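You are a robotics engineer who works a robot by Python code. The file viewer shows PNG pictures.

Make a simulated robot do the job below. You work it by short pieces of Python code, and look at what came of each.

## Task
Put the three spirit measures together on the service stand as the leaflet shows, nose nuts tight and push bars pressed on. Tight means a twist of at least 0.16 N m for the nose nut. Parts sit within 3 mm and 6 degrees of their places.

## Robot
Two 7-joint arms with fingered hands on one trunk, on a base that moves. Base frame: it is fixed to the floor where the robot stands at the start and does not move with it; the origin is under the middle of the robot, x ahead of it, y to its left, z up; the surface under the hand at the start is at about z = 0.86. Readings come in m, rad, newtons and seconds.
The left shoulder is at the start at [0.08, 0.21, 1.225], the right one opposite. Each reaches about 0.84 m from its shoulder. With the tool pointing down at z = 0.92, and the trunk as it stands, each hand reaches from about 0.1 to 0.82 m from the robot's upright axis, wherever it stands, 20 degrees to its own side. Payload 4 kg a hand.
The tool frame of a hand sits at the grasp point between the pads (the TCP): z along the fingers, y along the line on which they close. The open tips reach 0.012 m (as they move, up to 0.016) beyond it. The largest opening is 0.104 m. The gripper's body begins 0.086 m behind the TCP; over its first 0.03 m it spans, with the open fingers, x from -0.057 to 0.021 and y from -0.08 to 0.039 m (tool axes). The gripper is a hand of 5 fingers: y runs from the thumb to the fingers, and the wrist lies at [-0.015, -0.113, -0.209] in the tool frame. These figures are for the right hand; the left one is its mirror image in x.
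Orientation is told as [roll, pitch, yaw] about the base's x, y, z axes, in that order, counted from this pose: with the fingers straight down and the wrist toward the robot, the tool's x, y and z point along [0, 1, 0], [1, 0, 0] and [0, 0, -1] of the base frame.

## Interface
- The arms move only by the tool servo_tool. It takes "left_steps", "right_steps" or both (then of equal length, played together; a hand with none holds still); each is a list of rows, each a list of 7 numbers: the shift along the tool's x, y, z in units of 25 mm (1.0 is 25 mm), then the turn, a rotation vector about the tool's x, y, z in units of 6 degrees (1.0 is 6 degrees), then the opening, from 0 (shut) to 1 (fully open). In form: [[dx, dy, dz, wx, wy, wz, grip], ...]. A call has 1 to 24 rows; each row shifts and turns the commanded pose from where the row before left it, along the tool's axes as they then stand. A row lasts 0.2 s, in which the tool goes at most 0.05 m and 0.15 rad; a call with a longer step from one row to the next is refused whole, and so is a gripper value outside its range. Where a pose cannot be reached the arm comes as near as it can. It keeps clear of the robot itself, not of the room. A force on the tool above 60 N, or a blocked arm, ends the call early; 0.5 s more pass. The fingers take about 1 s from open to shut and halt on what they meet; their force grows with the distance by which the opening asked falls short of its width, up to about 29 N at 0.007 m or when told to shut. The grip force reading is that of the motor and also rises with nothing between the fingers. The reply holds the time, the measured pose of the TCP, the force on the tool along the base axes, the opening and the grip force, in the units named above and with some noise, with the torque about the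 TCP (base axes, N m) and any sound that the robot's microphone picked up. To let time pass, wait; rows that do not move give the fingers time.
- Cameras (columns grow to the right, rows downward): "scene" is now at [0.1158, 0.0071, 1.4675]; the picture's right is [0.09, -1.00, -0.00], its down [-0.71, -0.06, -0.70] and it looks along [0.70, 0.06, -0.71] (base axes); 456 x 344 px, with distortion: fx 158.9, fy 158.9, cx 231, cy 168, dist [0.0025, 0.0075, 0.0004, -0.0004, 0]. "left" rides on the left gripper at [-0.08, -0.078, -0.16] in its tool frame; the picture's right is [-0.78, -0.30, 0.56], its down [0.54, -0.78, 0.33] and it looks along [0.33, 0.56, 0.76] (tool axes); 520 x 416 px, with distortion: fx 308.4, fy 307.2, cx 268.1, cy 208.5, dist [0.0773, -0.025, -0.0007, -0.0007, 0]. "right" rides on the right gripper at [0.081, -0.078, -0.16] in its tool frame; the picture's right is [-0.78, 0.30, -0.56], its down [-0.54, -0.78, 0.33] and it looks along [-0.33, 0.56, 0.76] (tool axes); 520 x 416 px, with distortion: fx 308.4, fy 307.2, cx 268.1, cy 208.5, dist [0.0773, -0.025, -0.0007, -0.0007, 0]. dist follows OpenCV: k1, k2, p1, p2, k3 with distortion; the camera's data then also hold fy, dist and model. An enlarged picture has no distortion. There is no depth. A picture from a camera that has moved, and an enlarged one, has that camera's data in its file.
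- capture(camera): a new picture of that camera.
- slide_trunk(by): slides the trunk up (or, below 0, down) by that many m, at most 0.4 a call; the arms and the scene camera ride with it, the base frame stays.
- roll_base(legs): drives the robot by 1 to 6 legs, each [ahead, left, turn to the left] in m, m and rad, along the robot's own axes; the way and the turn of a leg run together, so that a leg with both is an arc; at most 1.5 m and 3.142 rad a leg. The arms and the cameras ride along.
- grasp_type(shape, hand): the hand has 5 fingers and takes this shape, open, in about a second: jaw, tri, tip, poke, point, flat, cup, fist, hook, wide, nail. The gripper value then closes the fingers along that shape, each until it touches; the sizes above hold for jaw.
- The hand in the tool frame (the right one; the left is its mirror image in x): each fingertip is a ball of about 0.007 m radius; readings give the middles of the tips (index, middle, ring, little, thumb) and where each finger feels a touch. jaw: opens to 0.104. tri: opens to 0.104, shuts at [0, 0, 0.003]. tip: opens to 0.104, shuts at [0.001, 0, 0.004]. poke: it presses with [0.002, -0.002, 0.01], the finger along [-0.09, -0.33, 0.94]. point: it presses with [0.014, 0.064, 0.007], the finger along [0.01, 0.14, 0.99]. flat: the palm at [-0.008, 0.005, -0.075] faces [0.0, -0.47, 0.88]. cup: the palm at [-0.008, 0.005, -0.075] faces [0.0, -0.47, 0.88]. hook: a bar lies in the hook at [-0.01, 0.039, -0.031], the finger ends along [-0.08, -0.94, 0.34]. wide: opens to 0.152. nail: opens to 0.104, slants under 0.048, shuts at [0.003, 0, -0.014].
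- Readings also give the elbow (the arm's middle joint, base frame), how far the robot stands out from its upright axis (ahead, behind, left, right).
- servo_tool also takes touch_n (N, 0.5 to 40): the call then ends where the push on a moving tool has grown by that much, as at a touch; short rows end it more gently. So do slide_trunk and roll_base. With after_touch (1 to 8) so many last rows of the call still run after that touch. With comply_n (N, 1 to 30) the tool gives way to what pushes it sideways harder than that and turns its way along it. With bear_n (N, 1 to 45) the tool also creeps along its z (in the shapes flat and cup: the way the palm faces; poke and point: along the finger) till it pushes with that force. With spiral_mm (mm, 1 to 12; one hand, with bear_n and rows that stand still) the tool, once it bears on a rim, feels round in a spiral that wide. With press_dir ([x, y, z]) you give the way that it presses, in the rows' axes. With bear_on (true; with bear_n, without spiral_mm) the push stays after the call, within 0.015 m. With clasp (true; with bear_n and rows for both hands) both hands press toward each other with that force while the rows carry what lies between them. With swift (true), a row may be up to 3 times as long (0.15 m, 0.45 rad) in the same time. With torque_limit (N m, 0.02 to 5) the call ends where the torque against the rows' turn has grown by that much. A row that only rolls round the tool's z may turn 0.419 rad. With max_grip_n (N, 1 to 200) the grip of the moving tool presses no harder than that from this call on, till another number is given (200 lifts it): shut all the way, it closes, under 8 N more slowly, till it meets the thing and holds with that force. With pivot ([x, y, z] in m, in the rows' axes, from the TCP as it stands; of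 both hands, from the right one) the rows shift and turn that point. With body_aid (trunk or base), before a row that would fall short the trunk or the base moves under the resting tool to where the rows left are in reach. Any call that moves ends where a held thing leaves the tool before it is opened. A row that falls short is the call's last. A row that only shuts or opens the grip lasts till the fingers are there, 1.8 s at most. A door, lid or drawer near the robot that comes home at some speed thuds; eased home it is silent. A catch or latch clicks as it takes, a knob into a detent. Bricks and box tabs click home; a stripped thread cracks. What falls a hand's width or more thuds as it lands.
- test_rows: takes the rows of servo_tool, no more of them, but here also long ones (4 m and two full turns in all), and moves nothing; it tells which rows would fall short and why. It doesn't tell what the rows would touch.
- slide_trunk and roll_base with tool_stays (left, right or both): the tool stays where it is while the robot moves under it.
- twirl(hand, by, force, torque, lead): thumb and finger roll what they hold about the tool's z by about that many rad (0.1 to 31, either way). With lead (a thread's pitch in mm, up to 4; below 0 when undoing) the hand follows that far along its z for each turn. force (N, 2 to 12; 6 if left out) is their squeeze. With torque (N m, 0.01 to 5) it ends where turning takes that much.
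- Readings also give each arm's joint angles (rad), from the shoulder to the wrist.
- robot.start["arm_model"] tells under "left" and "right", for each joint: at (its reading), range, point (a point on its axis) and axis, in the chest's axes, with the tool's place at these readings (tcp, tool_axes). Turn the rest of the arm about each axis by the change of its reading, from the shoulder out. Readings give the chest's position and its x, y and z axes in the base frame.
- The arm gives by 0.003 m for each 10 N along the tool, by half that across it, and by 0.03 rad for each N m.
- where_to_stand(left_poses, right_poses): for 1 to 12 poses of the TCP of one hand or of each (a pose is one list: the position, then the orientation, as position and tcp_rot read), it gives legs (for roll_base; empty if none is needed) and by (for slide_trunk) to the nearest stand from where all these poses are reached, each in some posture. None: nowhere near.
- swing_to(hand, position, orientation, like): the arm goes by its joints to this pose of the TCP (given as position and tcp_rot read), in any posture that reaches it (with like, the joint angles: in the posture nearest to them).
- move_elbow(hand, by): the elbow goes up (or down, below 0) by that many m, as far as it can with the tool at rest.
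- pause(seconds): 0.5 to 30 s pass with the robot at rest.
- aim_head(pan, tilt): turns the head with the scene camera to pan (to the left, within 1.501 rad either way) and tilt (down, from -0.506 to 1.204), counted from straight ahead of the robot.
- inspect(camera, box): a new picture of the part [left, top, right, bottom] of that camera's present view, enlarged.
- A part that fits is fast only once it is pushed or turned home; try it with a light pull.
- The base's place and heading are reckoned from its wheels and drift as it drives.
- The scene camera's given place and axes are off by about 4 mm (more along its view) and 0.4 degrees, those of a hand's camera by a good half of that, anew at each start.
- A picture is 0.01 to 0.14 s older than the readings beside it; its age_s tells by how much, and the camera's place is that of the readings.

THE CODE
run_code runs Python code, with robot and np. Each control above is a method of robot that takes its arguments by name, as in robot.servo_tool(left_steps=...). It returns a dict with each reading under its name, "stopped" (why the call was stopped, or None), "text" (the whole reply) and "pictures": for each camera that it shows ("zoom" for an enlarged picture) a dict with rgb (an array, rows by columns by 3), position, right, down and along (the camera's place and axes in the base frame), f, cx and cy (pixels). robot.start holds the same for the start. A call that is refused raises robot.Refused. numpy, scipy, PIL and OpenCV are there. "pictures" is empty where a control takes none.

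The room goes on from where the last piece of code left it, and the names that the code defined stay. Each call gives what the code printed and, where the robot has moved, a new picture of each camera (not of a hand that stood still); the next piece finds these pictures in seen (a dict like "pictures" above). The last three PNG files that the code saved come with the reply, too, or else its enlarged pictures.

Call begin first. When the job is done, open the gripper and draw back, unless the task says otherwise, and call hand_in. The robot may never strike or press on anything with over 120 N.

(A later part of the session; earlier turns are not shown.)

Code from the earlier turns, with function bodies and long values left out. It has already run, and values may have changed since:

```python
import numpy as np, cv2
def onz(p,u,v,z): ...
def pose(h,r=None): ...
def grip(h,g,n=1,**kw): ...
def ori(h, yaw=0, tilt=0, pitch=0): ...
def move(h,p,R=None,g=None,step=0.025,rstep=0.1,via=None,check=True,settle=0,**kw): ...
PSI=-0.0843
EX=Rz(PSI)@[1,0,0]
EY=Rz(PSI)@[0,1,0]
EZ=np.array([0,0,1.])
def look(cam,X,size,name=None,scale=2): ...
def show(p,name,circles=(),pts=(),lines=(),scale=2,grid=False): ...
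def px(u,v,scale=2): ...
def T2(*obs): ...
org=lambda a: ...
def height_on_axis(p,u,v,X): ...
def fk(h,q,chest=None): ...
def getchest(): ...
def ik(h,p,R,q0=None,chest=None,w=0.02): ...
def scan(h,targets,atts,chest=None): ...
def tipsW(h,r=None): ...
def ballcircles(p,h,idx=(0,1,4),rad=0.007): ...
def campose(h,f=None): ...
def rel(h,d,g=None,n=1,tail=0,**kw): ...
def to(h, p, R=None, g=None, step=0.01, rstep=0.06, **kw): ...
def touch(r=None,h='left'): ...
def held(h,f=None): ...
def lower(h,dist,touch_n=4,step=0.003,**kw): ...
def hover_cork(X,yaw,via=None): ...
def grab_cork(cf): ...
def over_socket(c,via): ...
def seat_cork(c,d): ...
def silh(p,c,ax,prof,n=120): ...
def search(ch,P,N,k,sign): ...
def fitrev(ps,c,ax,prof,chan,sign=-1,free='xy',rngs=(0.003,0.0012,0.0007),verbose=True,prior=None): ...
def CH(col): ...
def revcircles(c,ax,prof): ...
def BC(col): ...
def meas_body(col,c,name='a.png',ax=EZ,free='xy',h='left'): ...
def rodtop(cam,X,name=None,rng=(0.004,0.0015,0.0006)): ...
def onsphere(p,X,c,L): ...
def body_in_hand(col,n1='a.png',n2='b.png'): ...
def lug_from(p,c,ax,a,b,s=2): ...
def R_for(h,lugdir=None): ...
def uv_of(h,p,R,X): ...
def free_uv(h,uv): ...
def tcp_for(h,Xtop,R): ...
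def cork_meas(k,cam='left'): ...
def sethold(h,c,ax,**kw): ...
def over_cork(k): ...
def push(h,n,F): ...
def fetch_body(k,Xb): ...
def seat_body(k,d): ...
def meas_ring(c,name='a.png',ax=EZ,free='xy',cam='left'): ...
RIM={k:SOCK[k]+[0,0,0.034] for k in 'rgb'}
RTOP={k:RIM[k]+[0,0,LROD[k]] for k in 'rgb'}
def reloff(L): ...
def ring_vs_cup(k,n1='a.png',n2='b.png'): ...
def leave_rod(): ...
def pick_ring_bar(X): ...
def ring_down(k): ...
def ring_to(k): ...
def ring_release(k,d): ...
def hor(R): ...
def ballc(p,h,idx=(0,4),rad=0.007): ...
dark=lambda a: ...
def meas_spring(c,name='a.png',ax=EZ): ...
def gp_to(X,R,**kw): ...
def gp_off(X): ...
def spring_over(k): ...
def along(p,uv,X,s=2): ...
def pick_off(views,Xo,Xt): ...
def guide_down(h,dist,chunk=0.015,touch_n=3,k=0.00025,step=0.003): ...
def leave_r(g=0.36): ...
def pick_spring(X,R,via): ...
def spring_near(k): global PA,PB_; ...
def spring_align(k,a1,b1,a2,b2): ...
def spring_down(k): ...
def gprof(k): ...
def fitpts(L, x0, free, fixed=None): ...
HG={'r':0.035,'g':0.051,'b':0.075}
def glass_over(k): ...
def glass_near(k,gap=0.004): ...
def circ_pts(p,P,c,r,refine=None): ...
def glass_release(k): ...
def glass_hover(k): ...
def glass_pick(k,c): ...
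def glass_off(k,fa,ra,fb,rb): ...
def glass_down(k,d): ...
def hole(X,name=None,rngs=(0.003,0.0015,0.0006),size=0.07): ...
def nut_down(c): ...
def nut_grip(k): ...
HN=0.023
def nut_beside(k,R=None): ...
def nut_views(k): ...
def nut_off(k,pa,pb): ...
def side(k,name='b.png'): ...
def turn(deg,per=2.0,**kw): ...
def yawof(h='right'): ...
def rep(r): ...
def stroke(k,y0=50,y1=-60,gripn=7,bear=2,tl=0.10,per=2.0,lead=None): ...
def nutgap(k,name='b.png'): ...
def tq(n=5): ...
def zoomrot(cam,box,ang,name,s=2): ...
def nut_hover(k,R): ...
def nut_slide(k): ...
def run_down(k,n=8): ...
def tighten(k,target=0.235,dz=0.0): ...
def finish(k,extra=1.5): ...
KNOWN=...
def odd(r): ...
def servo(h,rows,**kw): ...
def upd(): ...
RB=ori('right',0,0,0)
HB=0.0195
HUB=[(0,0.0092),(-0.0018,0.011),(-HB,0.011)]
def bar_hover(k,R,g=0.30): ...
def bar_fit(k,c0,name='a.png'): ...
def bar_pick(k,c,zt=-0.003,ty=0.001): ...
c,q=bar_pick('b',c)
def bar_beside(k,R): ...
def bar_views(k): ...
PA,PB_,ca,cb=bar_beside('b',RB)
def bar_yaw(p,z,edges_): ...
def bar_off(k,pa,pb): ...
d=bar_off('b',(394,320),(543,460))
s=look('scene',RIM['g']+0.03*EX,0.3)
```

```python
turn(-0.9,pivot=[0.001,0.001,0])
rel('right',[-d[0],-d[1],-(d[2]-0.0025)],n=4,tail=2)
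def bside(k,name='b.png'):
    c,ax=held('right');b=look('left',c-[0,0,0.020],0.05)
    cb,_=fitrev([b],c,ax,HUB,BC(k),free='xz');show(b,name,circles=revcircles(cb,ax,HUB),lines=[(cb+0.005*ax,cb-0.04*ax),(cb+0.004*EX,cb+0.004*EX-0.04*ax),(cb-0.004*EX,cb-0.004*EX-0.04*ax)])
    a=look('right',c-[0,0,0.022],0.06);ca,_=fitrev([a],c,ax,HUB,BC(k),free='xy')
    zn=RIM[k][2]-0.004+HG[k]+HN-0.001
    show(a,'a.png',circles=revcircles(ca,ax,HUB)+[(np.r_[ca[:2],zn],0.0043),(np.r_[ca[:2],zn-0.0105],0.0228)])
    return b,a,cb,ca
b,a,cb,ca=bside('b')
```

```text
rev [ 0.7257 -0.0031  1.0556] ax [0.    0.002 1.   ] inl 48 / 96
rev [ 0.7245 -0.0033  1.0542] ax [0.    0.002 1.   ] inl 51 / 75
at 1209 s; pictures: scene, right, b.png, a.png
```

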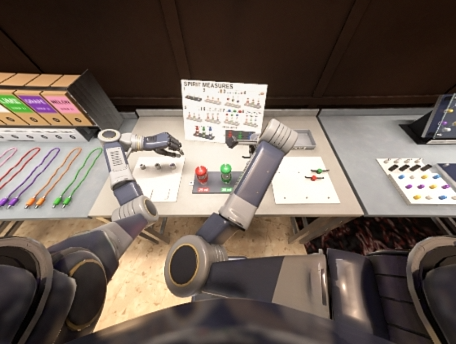

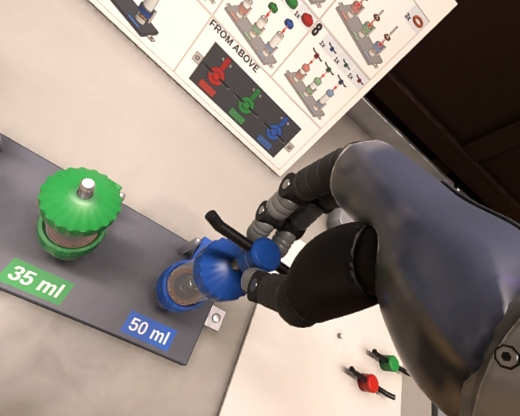

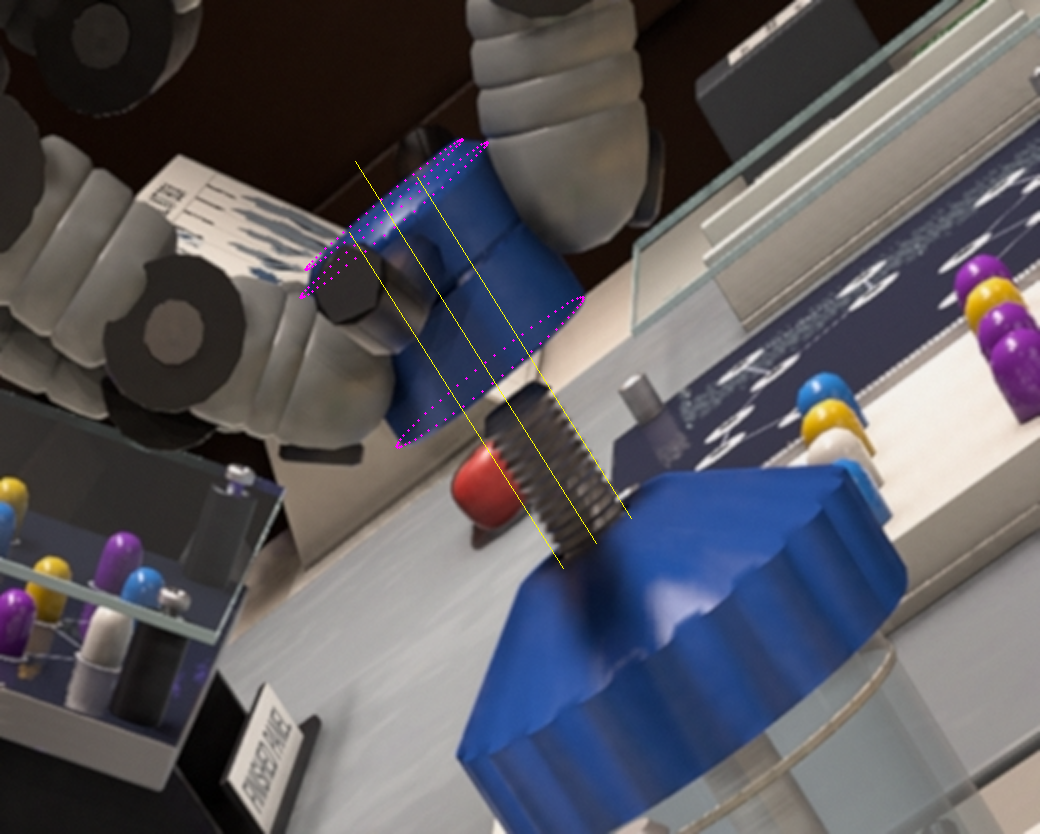

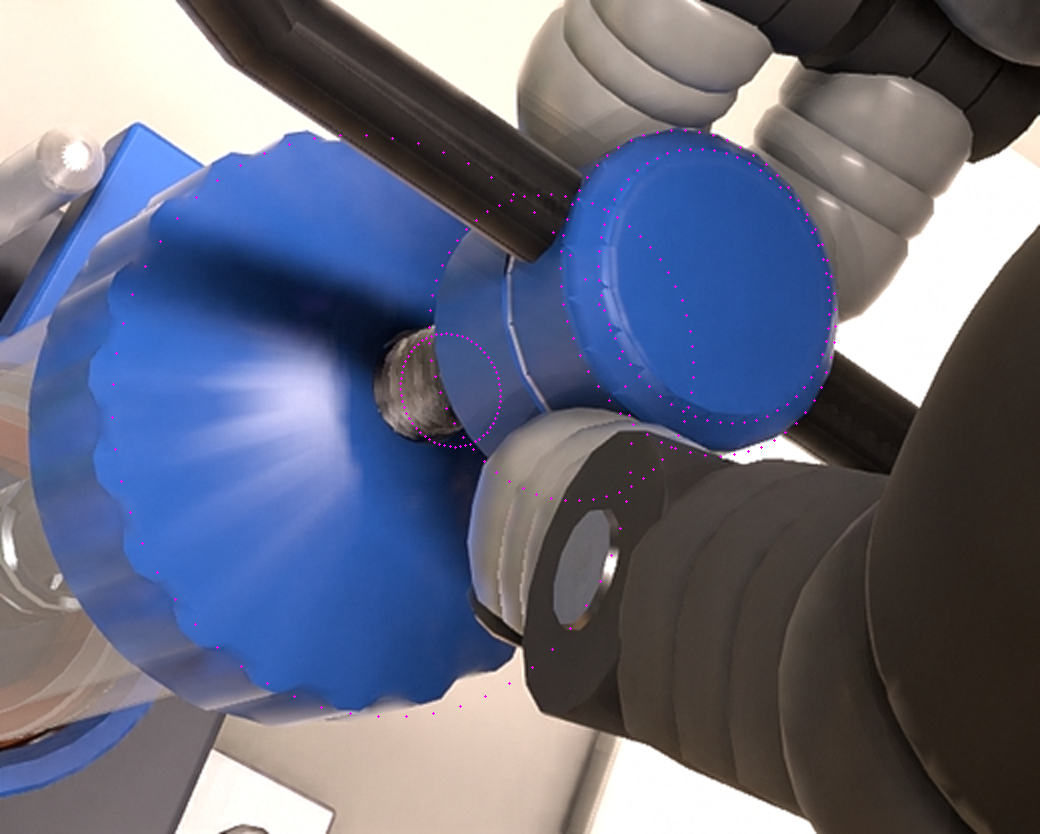

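```python
def chk(k,pa,pb):
    ax=held('right')[1];N=np.r_[RTOP[k][:2],RTOP[k][2]-0.016]
    d,e=reloff([(a['position'],ca-HB*ax,along(a,pa,N)),(b['position'],cb-HB*ax,along(b,pb,N))]);print('mouth - nut hole',d*1000,e);return d
d=chk('b',(423,384),(594,536))
```

```text
mouth - nut hole [-0.1814 -1.1489 19.4595] [0.43, 0.43]
at 1209 s; pictures: none, as the robot has not moved
```

```python
rel('right',[0.0001,0.0008,0],n=1,tail=1)
r=lower('right',0.016,2.5,step=0.001)
r=upd();print(r['right_mean force'],r['right_wrist_torque'])
b,a,cb,ca=bside('b')
```

```text
!! {'heard': 'snap', 'stopped in row 15 (right hand)': "the force on the tool changed by as much as was asked; the commanded pose now lies on the row's line, as far along as the tool got"}
lowered 12.4 of 16.0 mm stop: stopped in row 15 (right hand): the force on the tool changed by as much as was asked; the commanded pose now lies on the row's line, as far along as the tool got F [-0.8, 0.3, 2.8] z 1.0381 []
[-0.21, -0.25, 2.43] [0.07, 0.0, 0.0]
rev [ 0.726  -0.0017  1.0429] ax [0.001 0.002 1.   ] inl 51 / 91
rev [ 0.7257 -0.0022  1.0413] ax [0.001 0.002 1.   ] inl 63 / 84
at 1213 s; pictures: scene, right, b.png, a.png
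```

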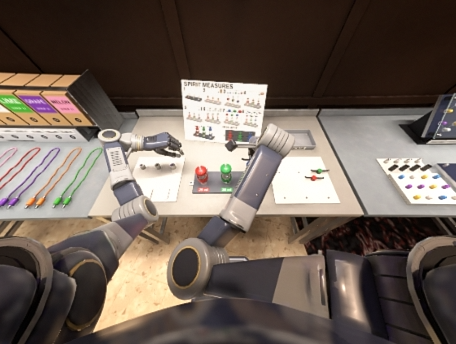

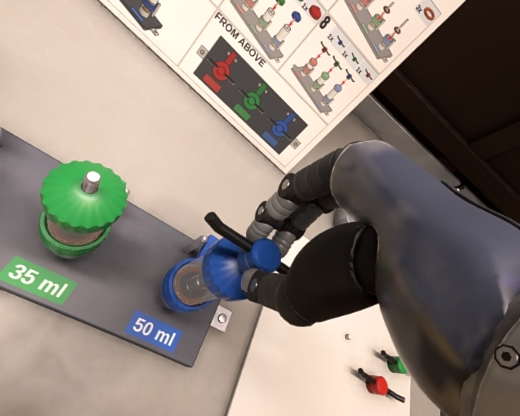

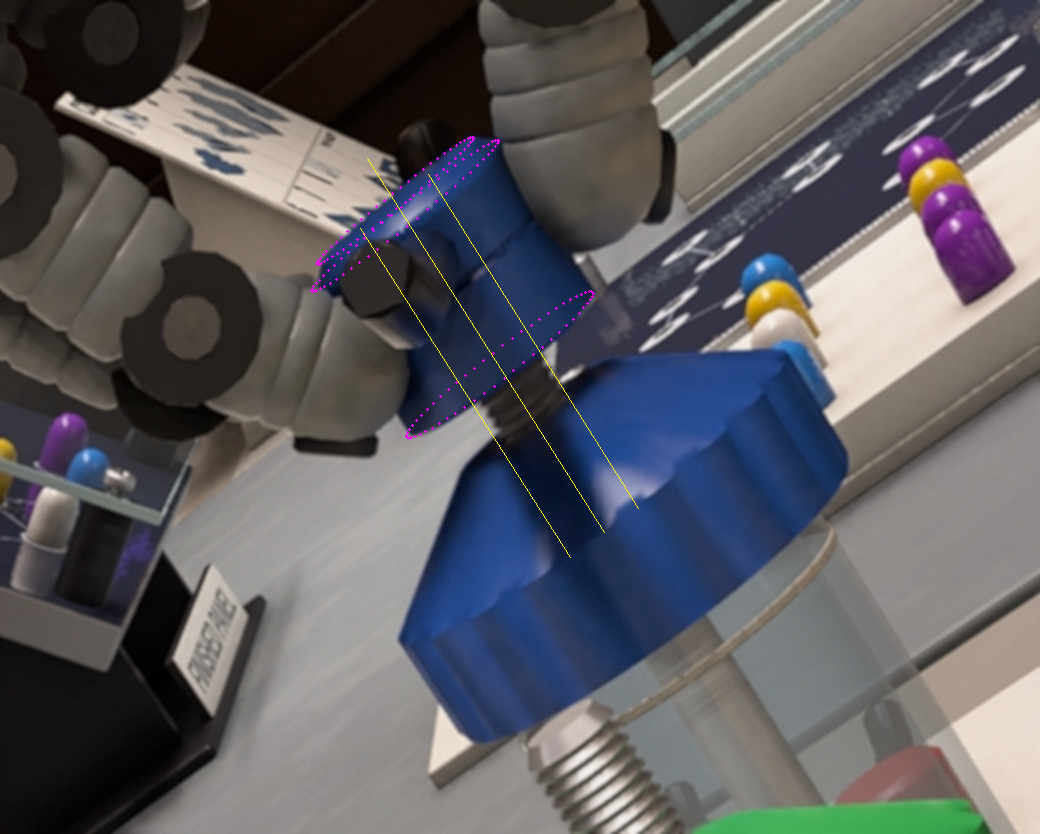

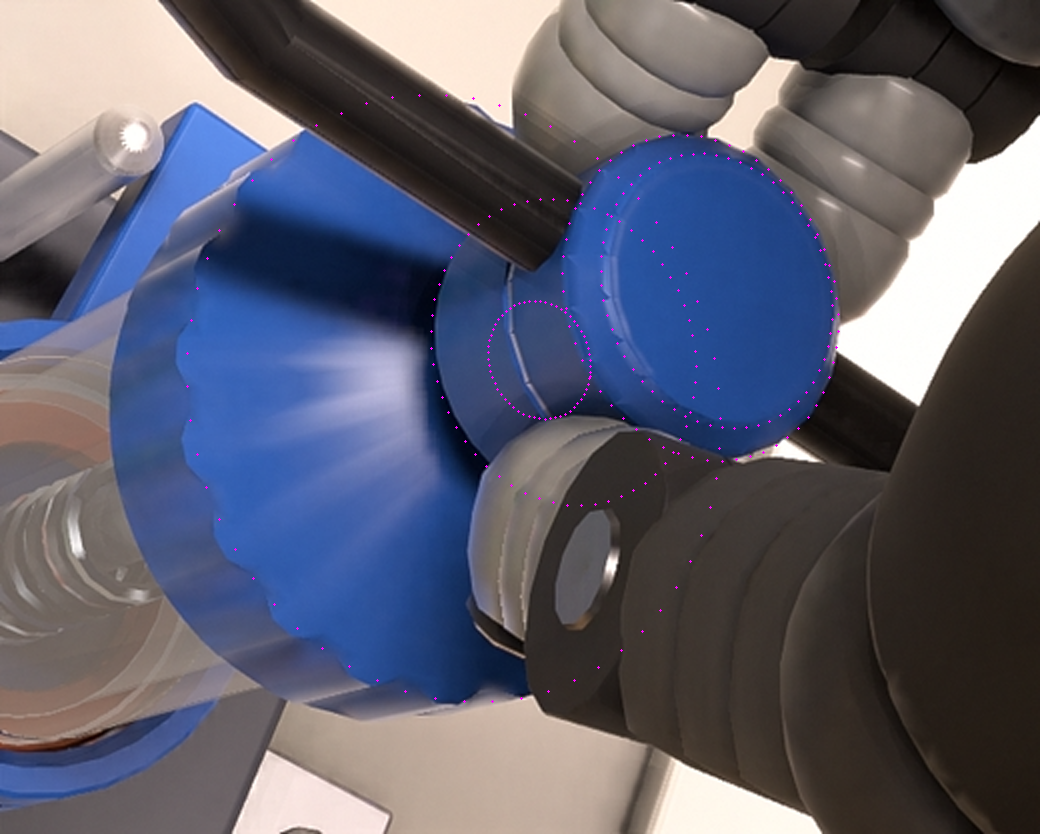

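```python
KNOWN.discard('heard')
def odd(r):
    if r.get('heard'): print('HEARD',r['heard'])
    return r
grip('right',0.0,max_grip_n=22)
z0=pose('right')[0][2]
r=push('right',8,10);print(r['right_position'],(z0-r['right_position'][2])*1000,r.get('right_mean force'),r['stopped'],r['right_touch'])
b,a,cb,ca=bside('b')
```

```text
[0.7237, -0.0033, 1.038] 0.09999999999998899 [0.11, 0.08, 7.79] None [[0.0073, 0.0117, 0.0032], [-0.0044, 0.0099, 0.0042], None, None, [0.001, -0.0087, 0.0029]]
rev [ 0.7257 -0.0013  1.0426] ax [-0.006 -0.001  1.   ] inl 62 / 103
rev [ 0.7258 -0.0019  1.0396] ax [-0.006 -0.001  1.   ] inl 76 / 84
at 1216 s; pictures: scene, b.png, a.png
```

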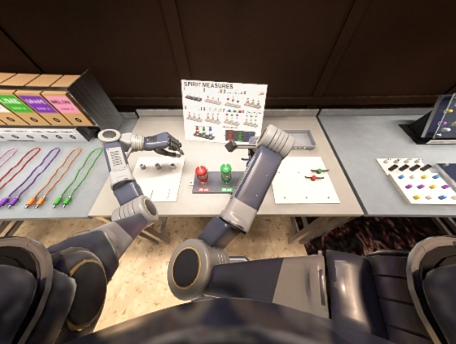

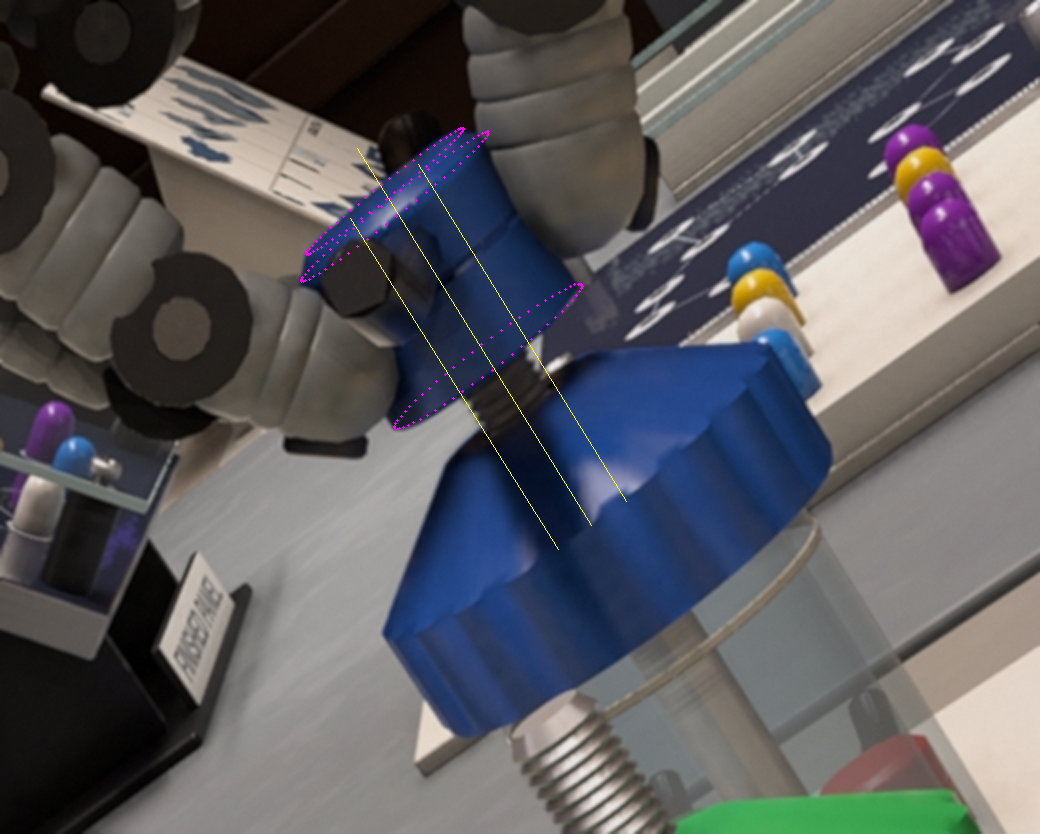

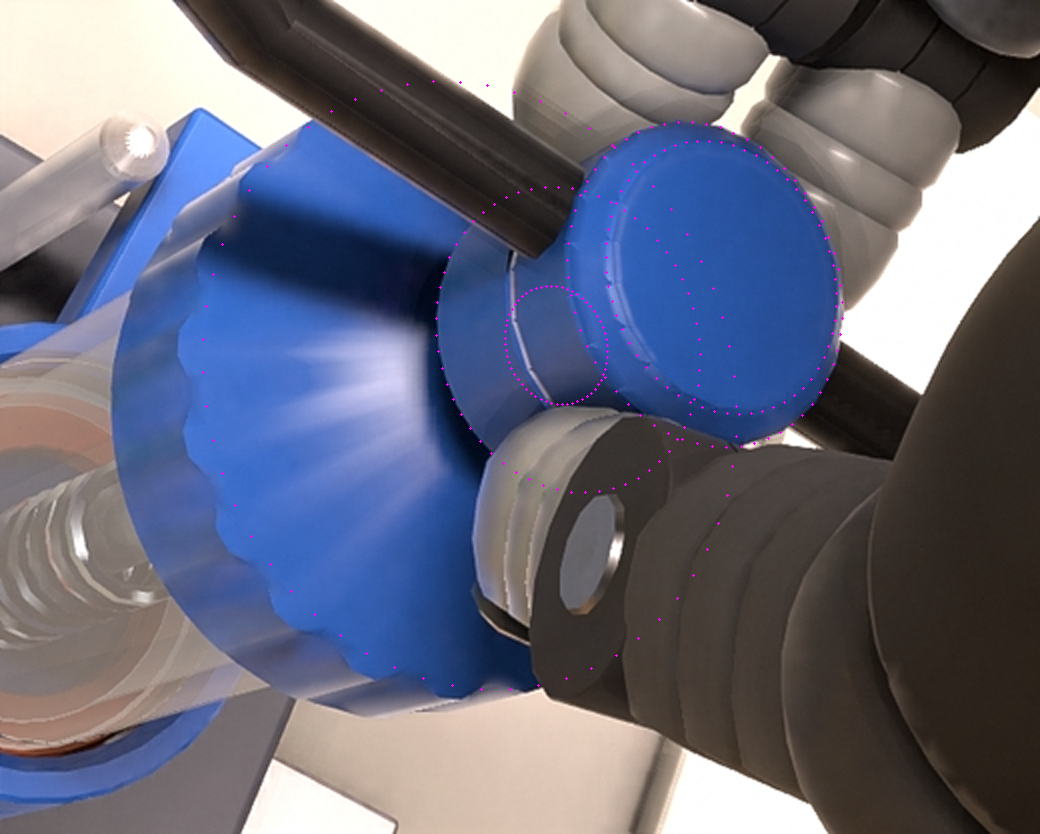

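```python
grip('right',0.0,max_grip_n=12)
for i in range(7):
    r=rel('right',[0,0,0.0008],n=1,tail=3);F=r['right_mean force'];print(i,r['right_position'][2],F)
    if F[2]<-1.0: break
b=look('left',RIM['b']+[0,0,0.06],0.15,'b.png')
b,a,cb,ca=bside('b','c.png')
```

```text
0 1.0368 [-0.04, 0.28, 6.47]
1 1.0368 [0.06, 0.28, 6.49]
2 1.0373 [-0.07, -0.26, 4.64]
3 1.0372 [0.05, 0.47, 3.79]
4 1.0362 [0.41, 0.42, 1.51]
5 1.0363 [-0.07, 0.14, 1.48]
6 1.0378 [0.03, 0.42, -0.78]
rev [ 0.7254 -0.0037  1.0429] ax [-0.001  0.002  1.   ] inl 62 / 94
rev [ 0.7253 -0.0049  1.041 ] ax [-0.001  0.002  1.   ] inl 74 / 83
at 1223 s; pictures: scene, b.png, c.png, a.png
```

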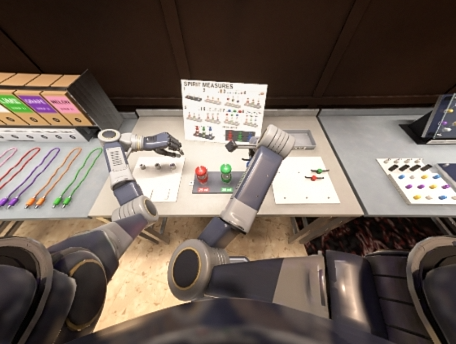

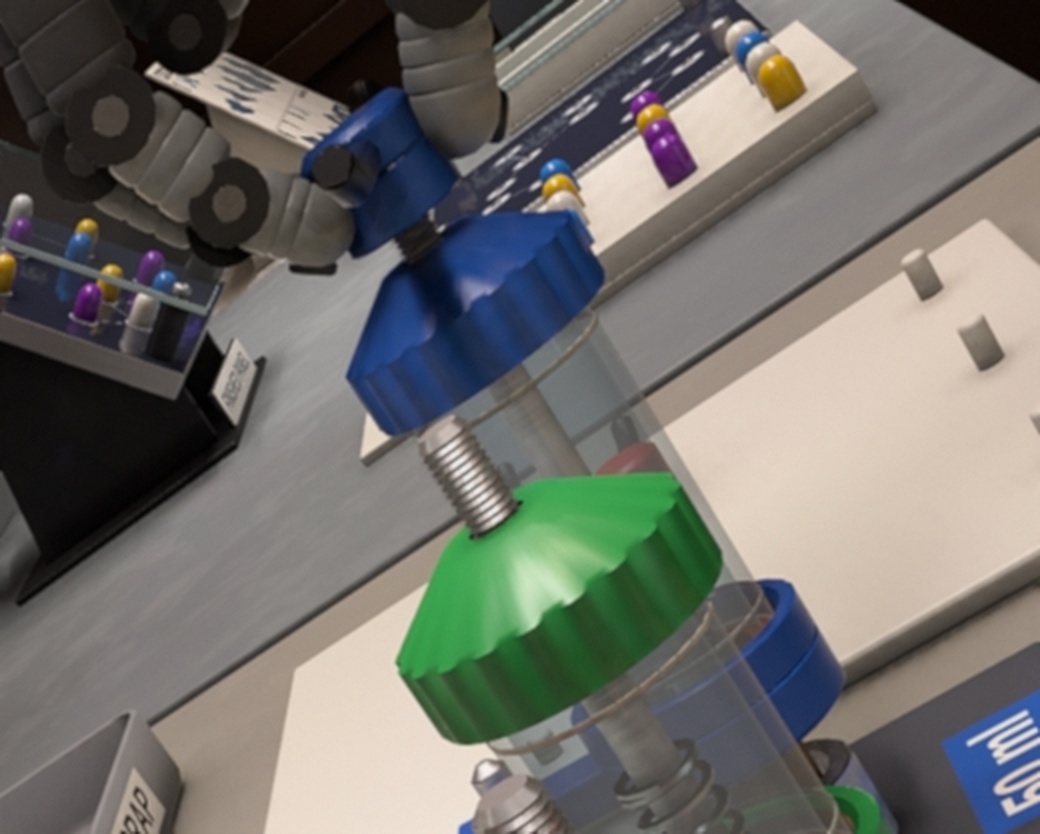

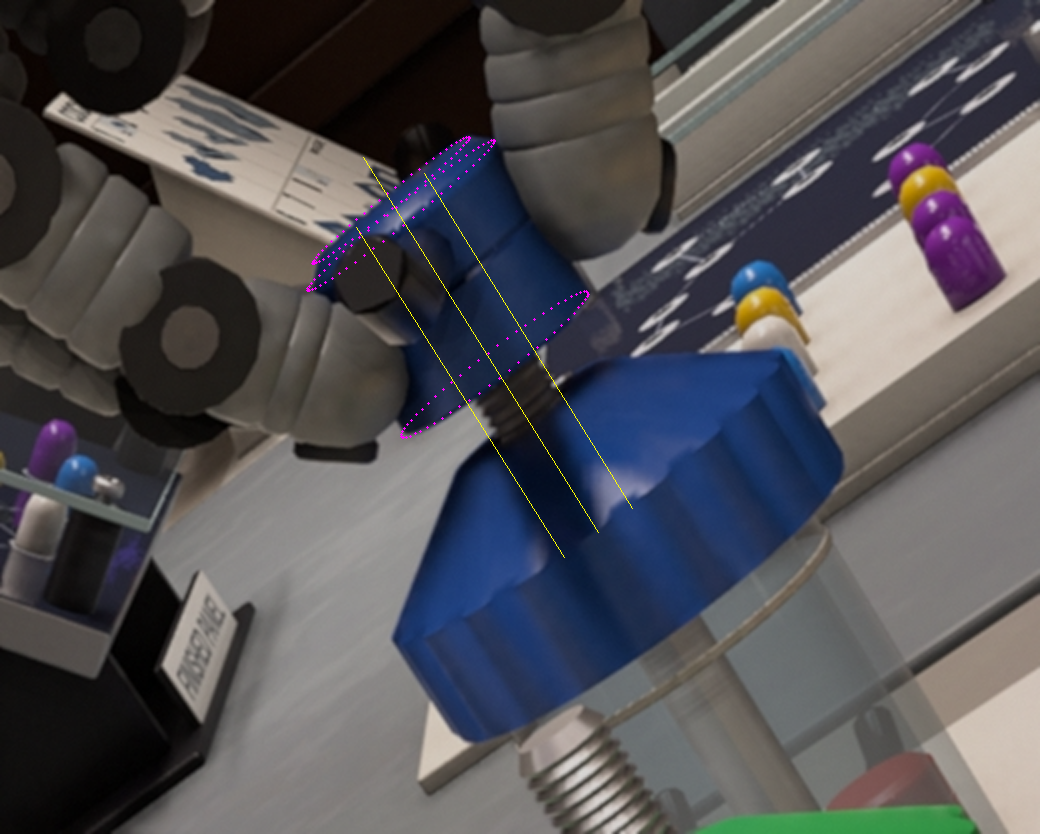

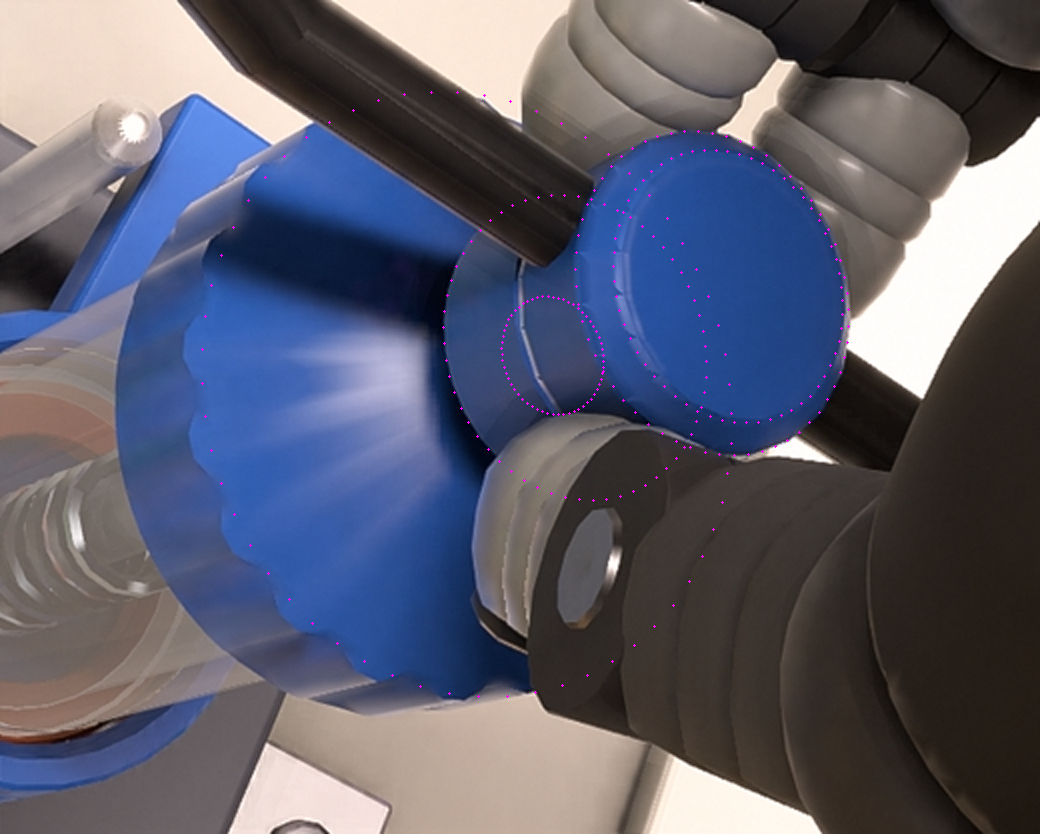

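```python
n=0
for i in range(2):
    r=rel('right',[0,0,0.0008],n=1,tail=4);F=r['right_mean force'];print(i,r['right_position'][2],F);n+=1
    if F[2]<-2.0: break
b,a,cb,ca=bside('b','c.png')
r=rel('right',[0,0,-0.0008*(n+2)],n=4,tail=4);print(r['right_mean force'])
b,a,cb,ca=bside('b','b.png')
```

```text
0 1.0386 [0.01, 0.07, -2.16]
rev [ 0.7257 -0.0017  1.044 ] ax [-0.003  0.002  1.   ] inl 54 / 94
rev [ 0.7264 -0.0029  1.0427] ax [-0.003  0.002  1.   ] inl 73 / 83
[-0.1, 0.69, 1.48]
rev [ 0.7258 -0.0027  1.0429] ax [-0.002  0.003  1.   ] inl 56 / 93
rev [ 0.7268 -0.004   1.0402] ax [-0.002  0.003  1.   ] inl 78 / 83
at 1226 s; pictures: scene, c.png, b.png, a.png
```

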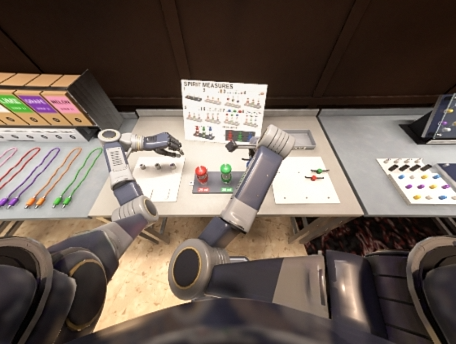

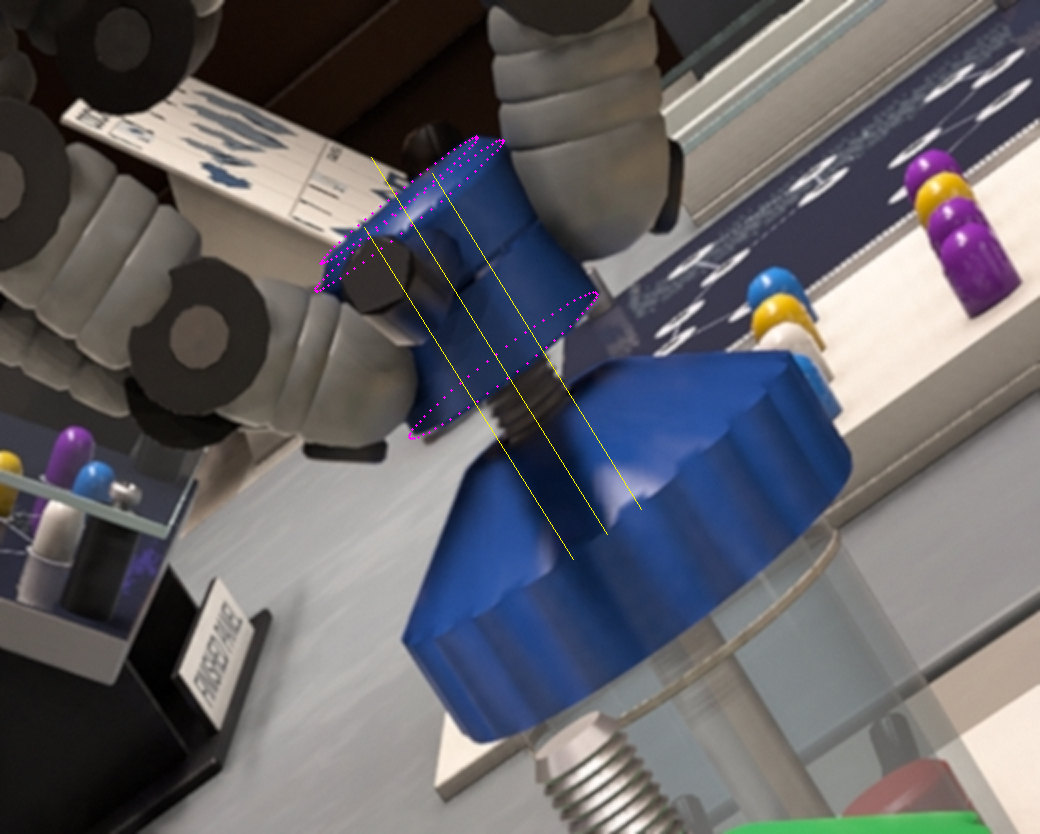

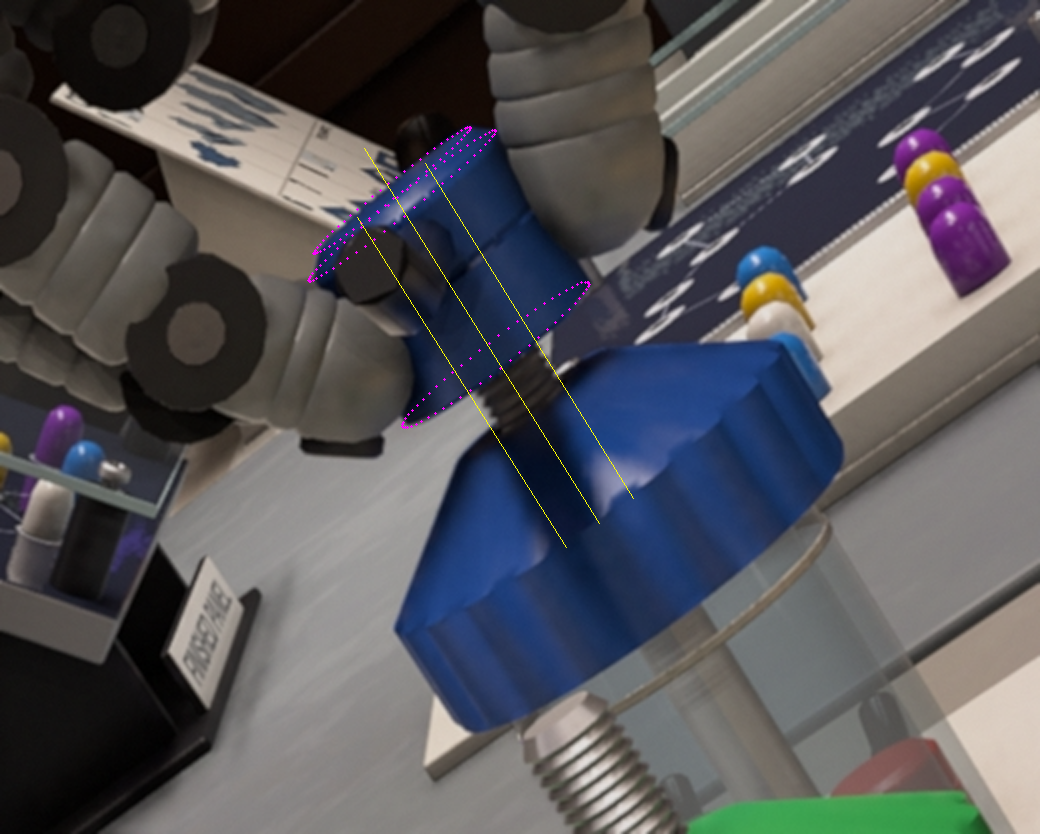

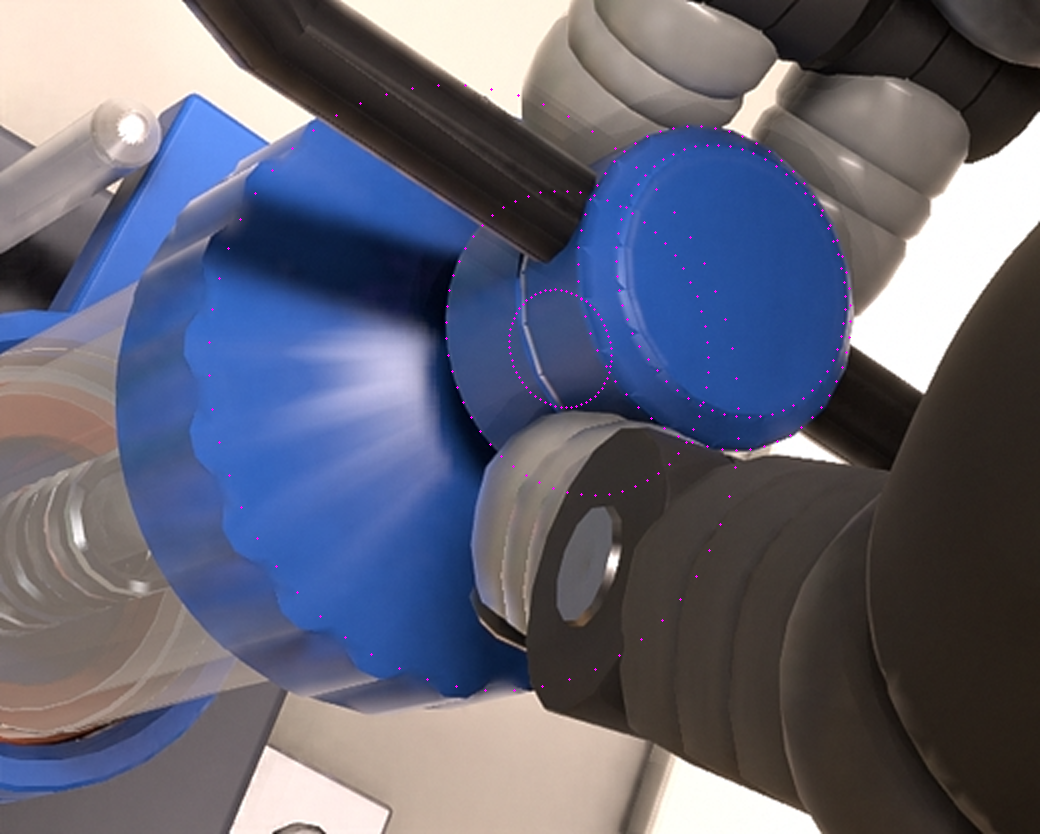

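```python
def bar_release(k):
    grip('right',0.32)
    rel('right',[0,0,0.02],n=4);rel('right',[0,0,0.03],n=2,tail=1)
    return look('right',RTOP[k]-[0,0,0.02],0.15,'c.png')
FB={'b':bar_release('b')}
RBG=ori('right',9,0,0)
c,q=bar_hover('g',RBG,g=0.28)
```

```text
rev [ 0.7509 -0.3466  0.8865] ax [0. 0. 1.] inl 49 / 98
in tool [-0.0024  0.0032  0.0198]
at 1237 s; pictures: scene, right, c.png, a.png
```

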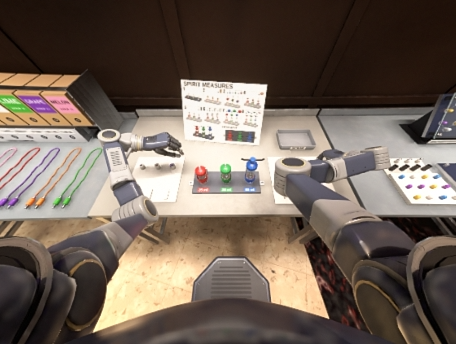

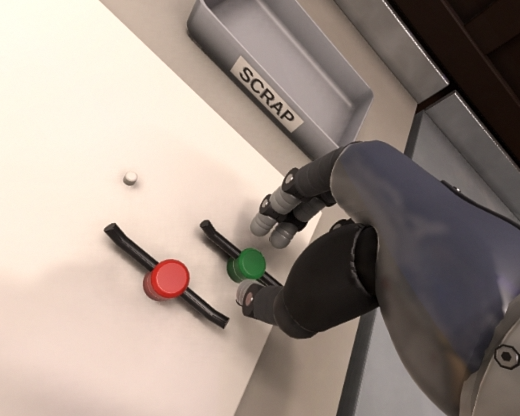

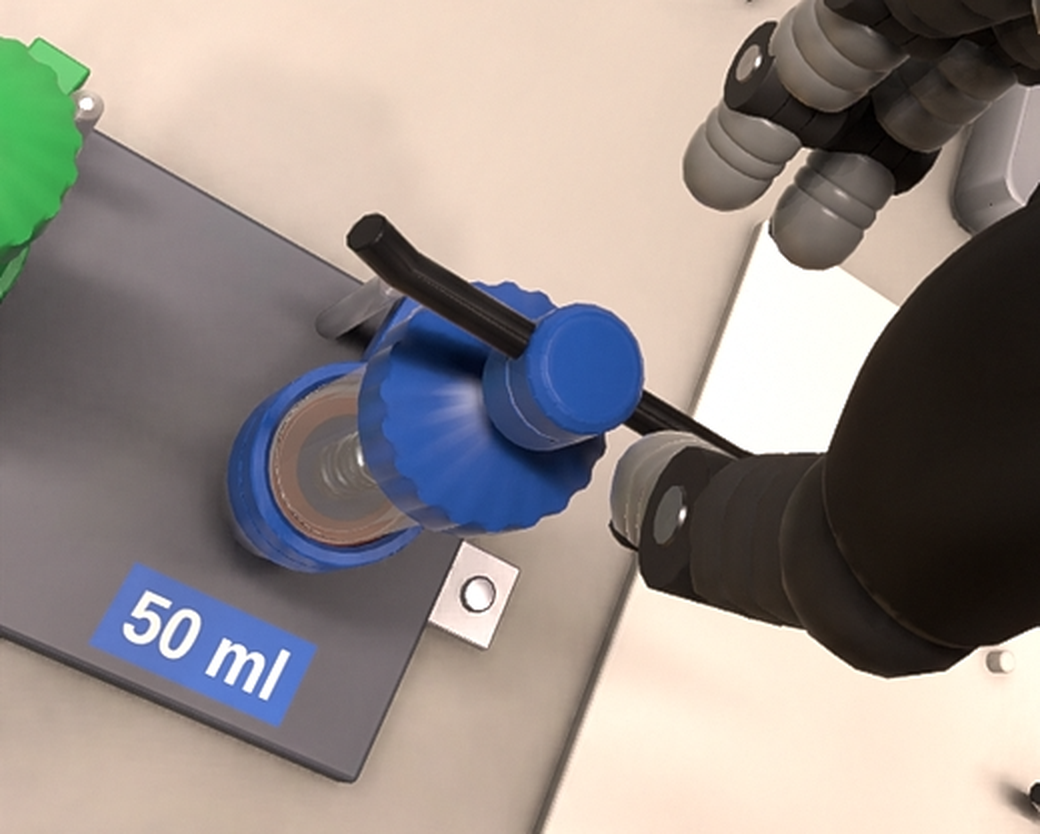

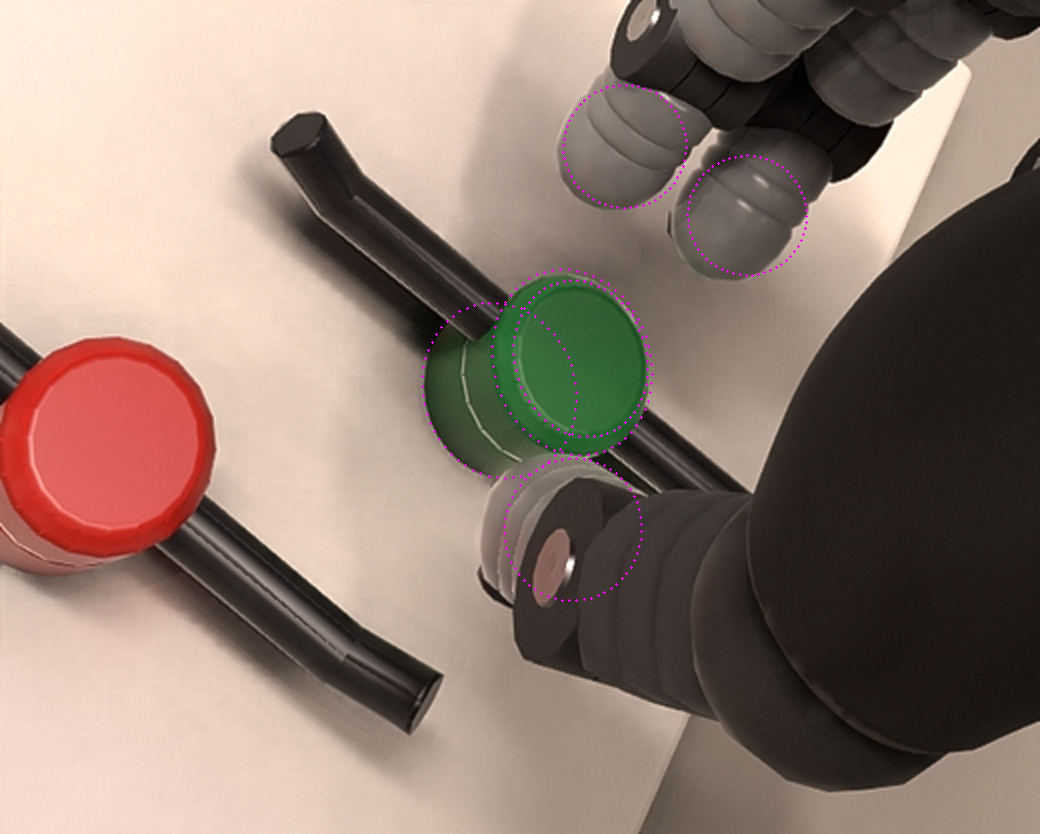

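```python
print('red tip',onz(q,*px(426,702),0.8855),c)
print(bar_yaw(q,0.8805,[((362,172),(745,490)),((312,210),(650,492))]))
c,q=bar_pick('g',c,zt=-0.002)
```

```text
red tip [ 0.7086 -0.3469  0.8855] [ 0.7509 -0.3466  0.8865]
[-0.24 -0.92]
lowered 22.5 of 21.8 mm stop: None F [0.6, 0.2, 0.2] z 0.8856 []
[0.5722, -0.0816, 1.1336] None
[[0.0071, 0.0095, 0.0058], [-0.0063, 0.0097, 0.0037], None, None, [0.0003, -0.0107, 0.0036]] 0.0128 10.2
[[0.005, 0.009, 0.0046], [-0.0073, 0.0086, 0.0046], None, None, [0.0016, -0.0115, 0.0029]] 11.0
rev [ 0.7508 -0.3471  0.9219] ax [0. 0. 1.] inl 34 / 97
in tool [ 0.0015 -0.0012 -0.002 ]
at 1244 s; pictures: scene, right, a.png
```

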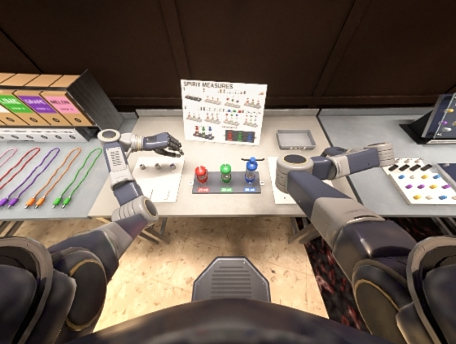

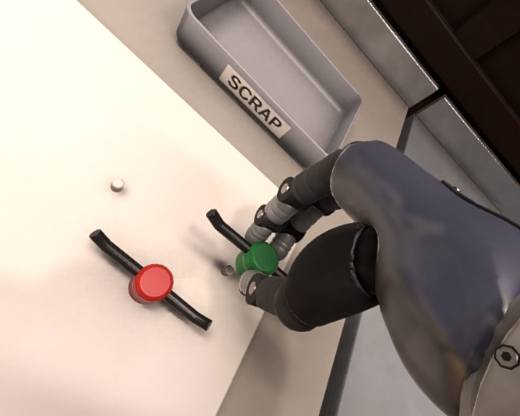

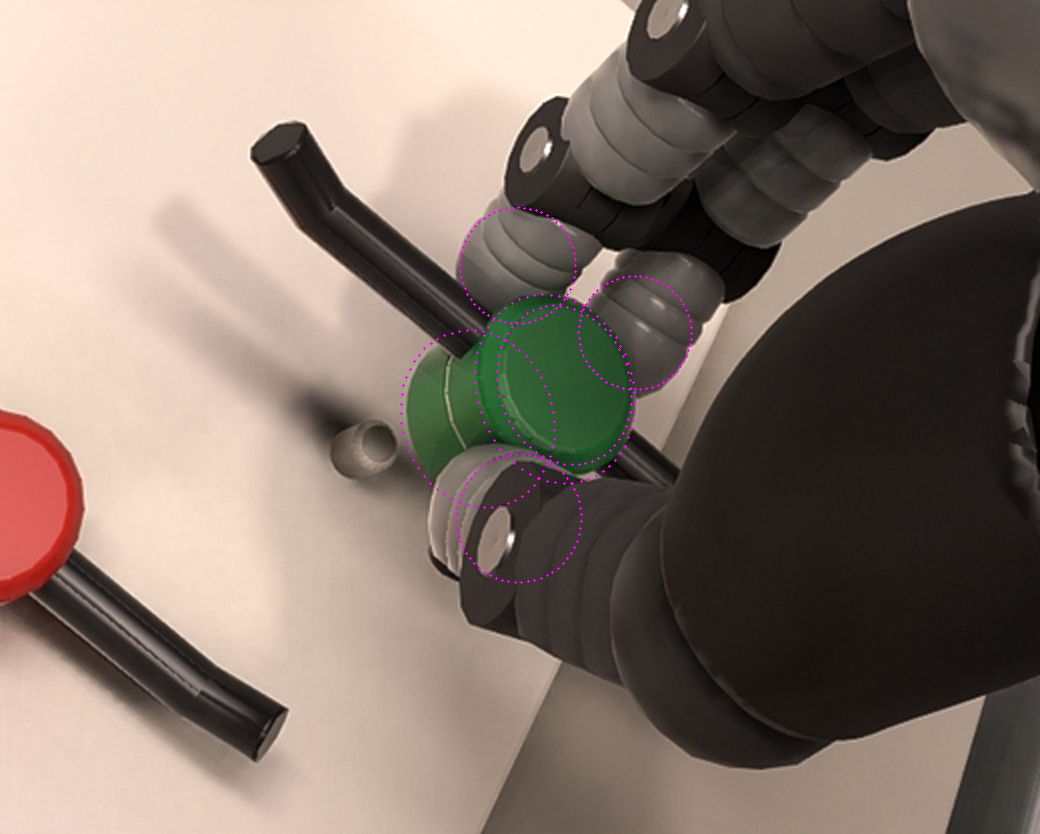

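```python
def bar_beside(k,R):
    tgt=tcp_for('right',RTOP[k]-0.009*EY+[0,0,HB+0.011],R);p0,Ra=pose('right');zt=1.10
    via=[([p0[0],p0[1],1.0],Ra),([0.66,-0.16,zt],R),(np.r_[(tgt-0.06*EX)[:2],zt],R),(np.r_[tgt[:2],max(tgt[2],zt-0.02)],R)]
    r=move('right',tgt,R,via=via,step=0.025);r=upd();print(r['right_elbow'])
    return bar_views(k)
PA,PB_,ca,cb=bar_beside('g',RBG)
```

```text
[0.3539, 0.1711, 1.1573]
rev [0.732  0.0935 1.0393] ax [-0.004  0.003  1.   ] inl 36 / 82
rev [0.734  0.0932 1.0398] ax [-0.004  0.003  1.   ] inl 47 / 68
at 1252 s; pictures: scene, right, a.png, b.png
```

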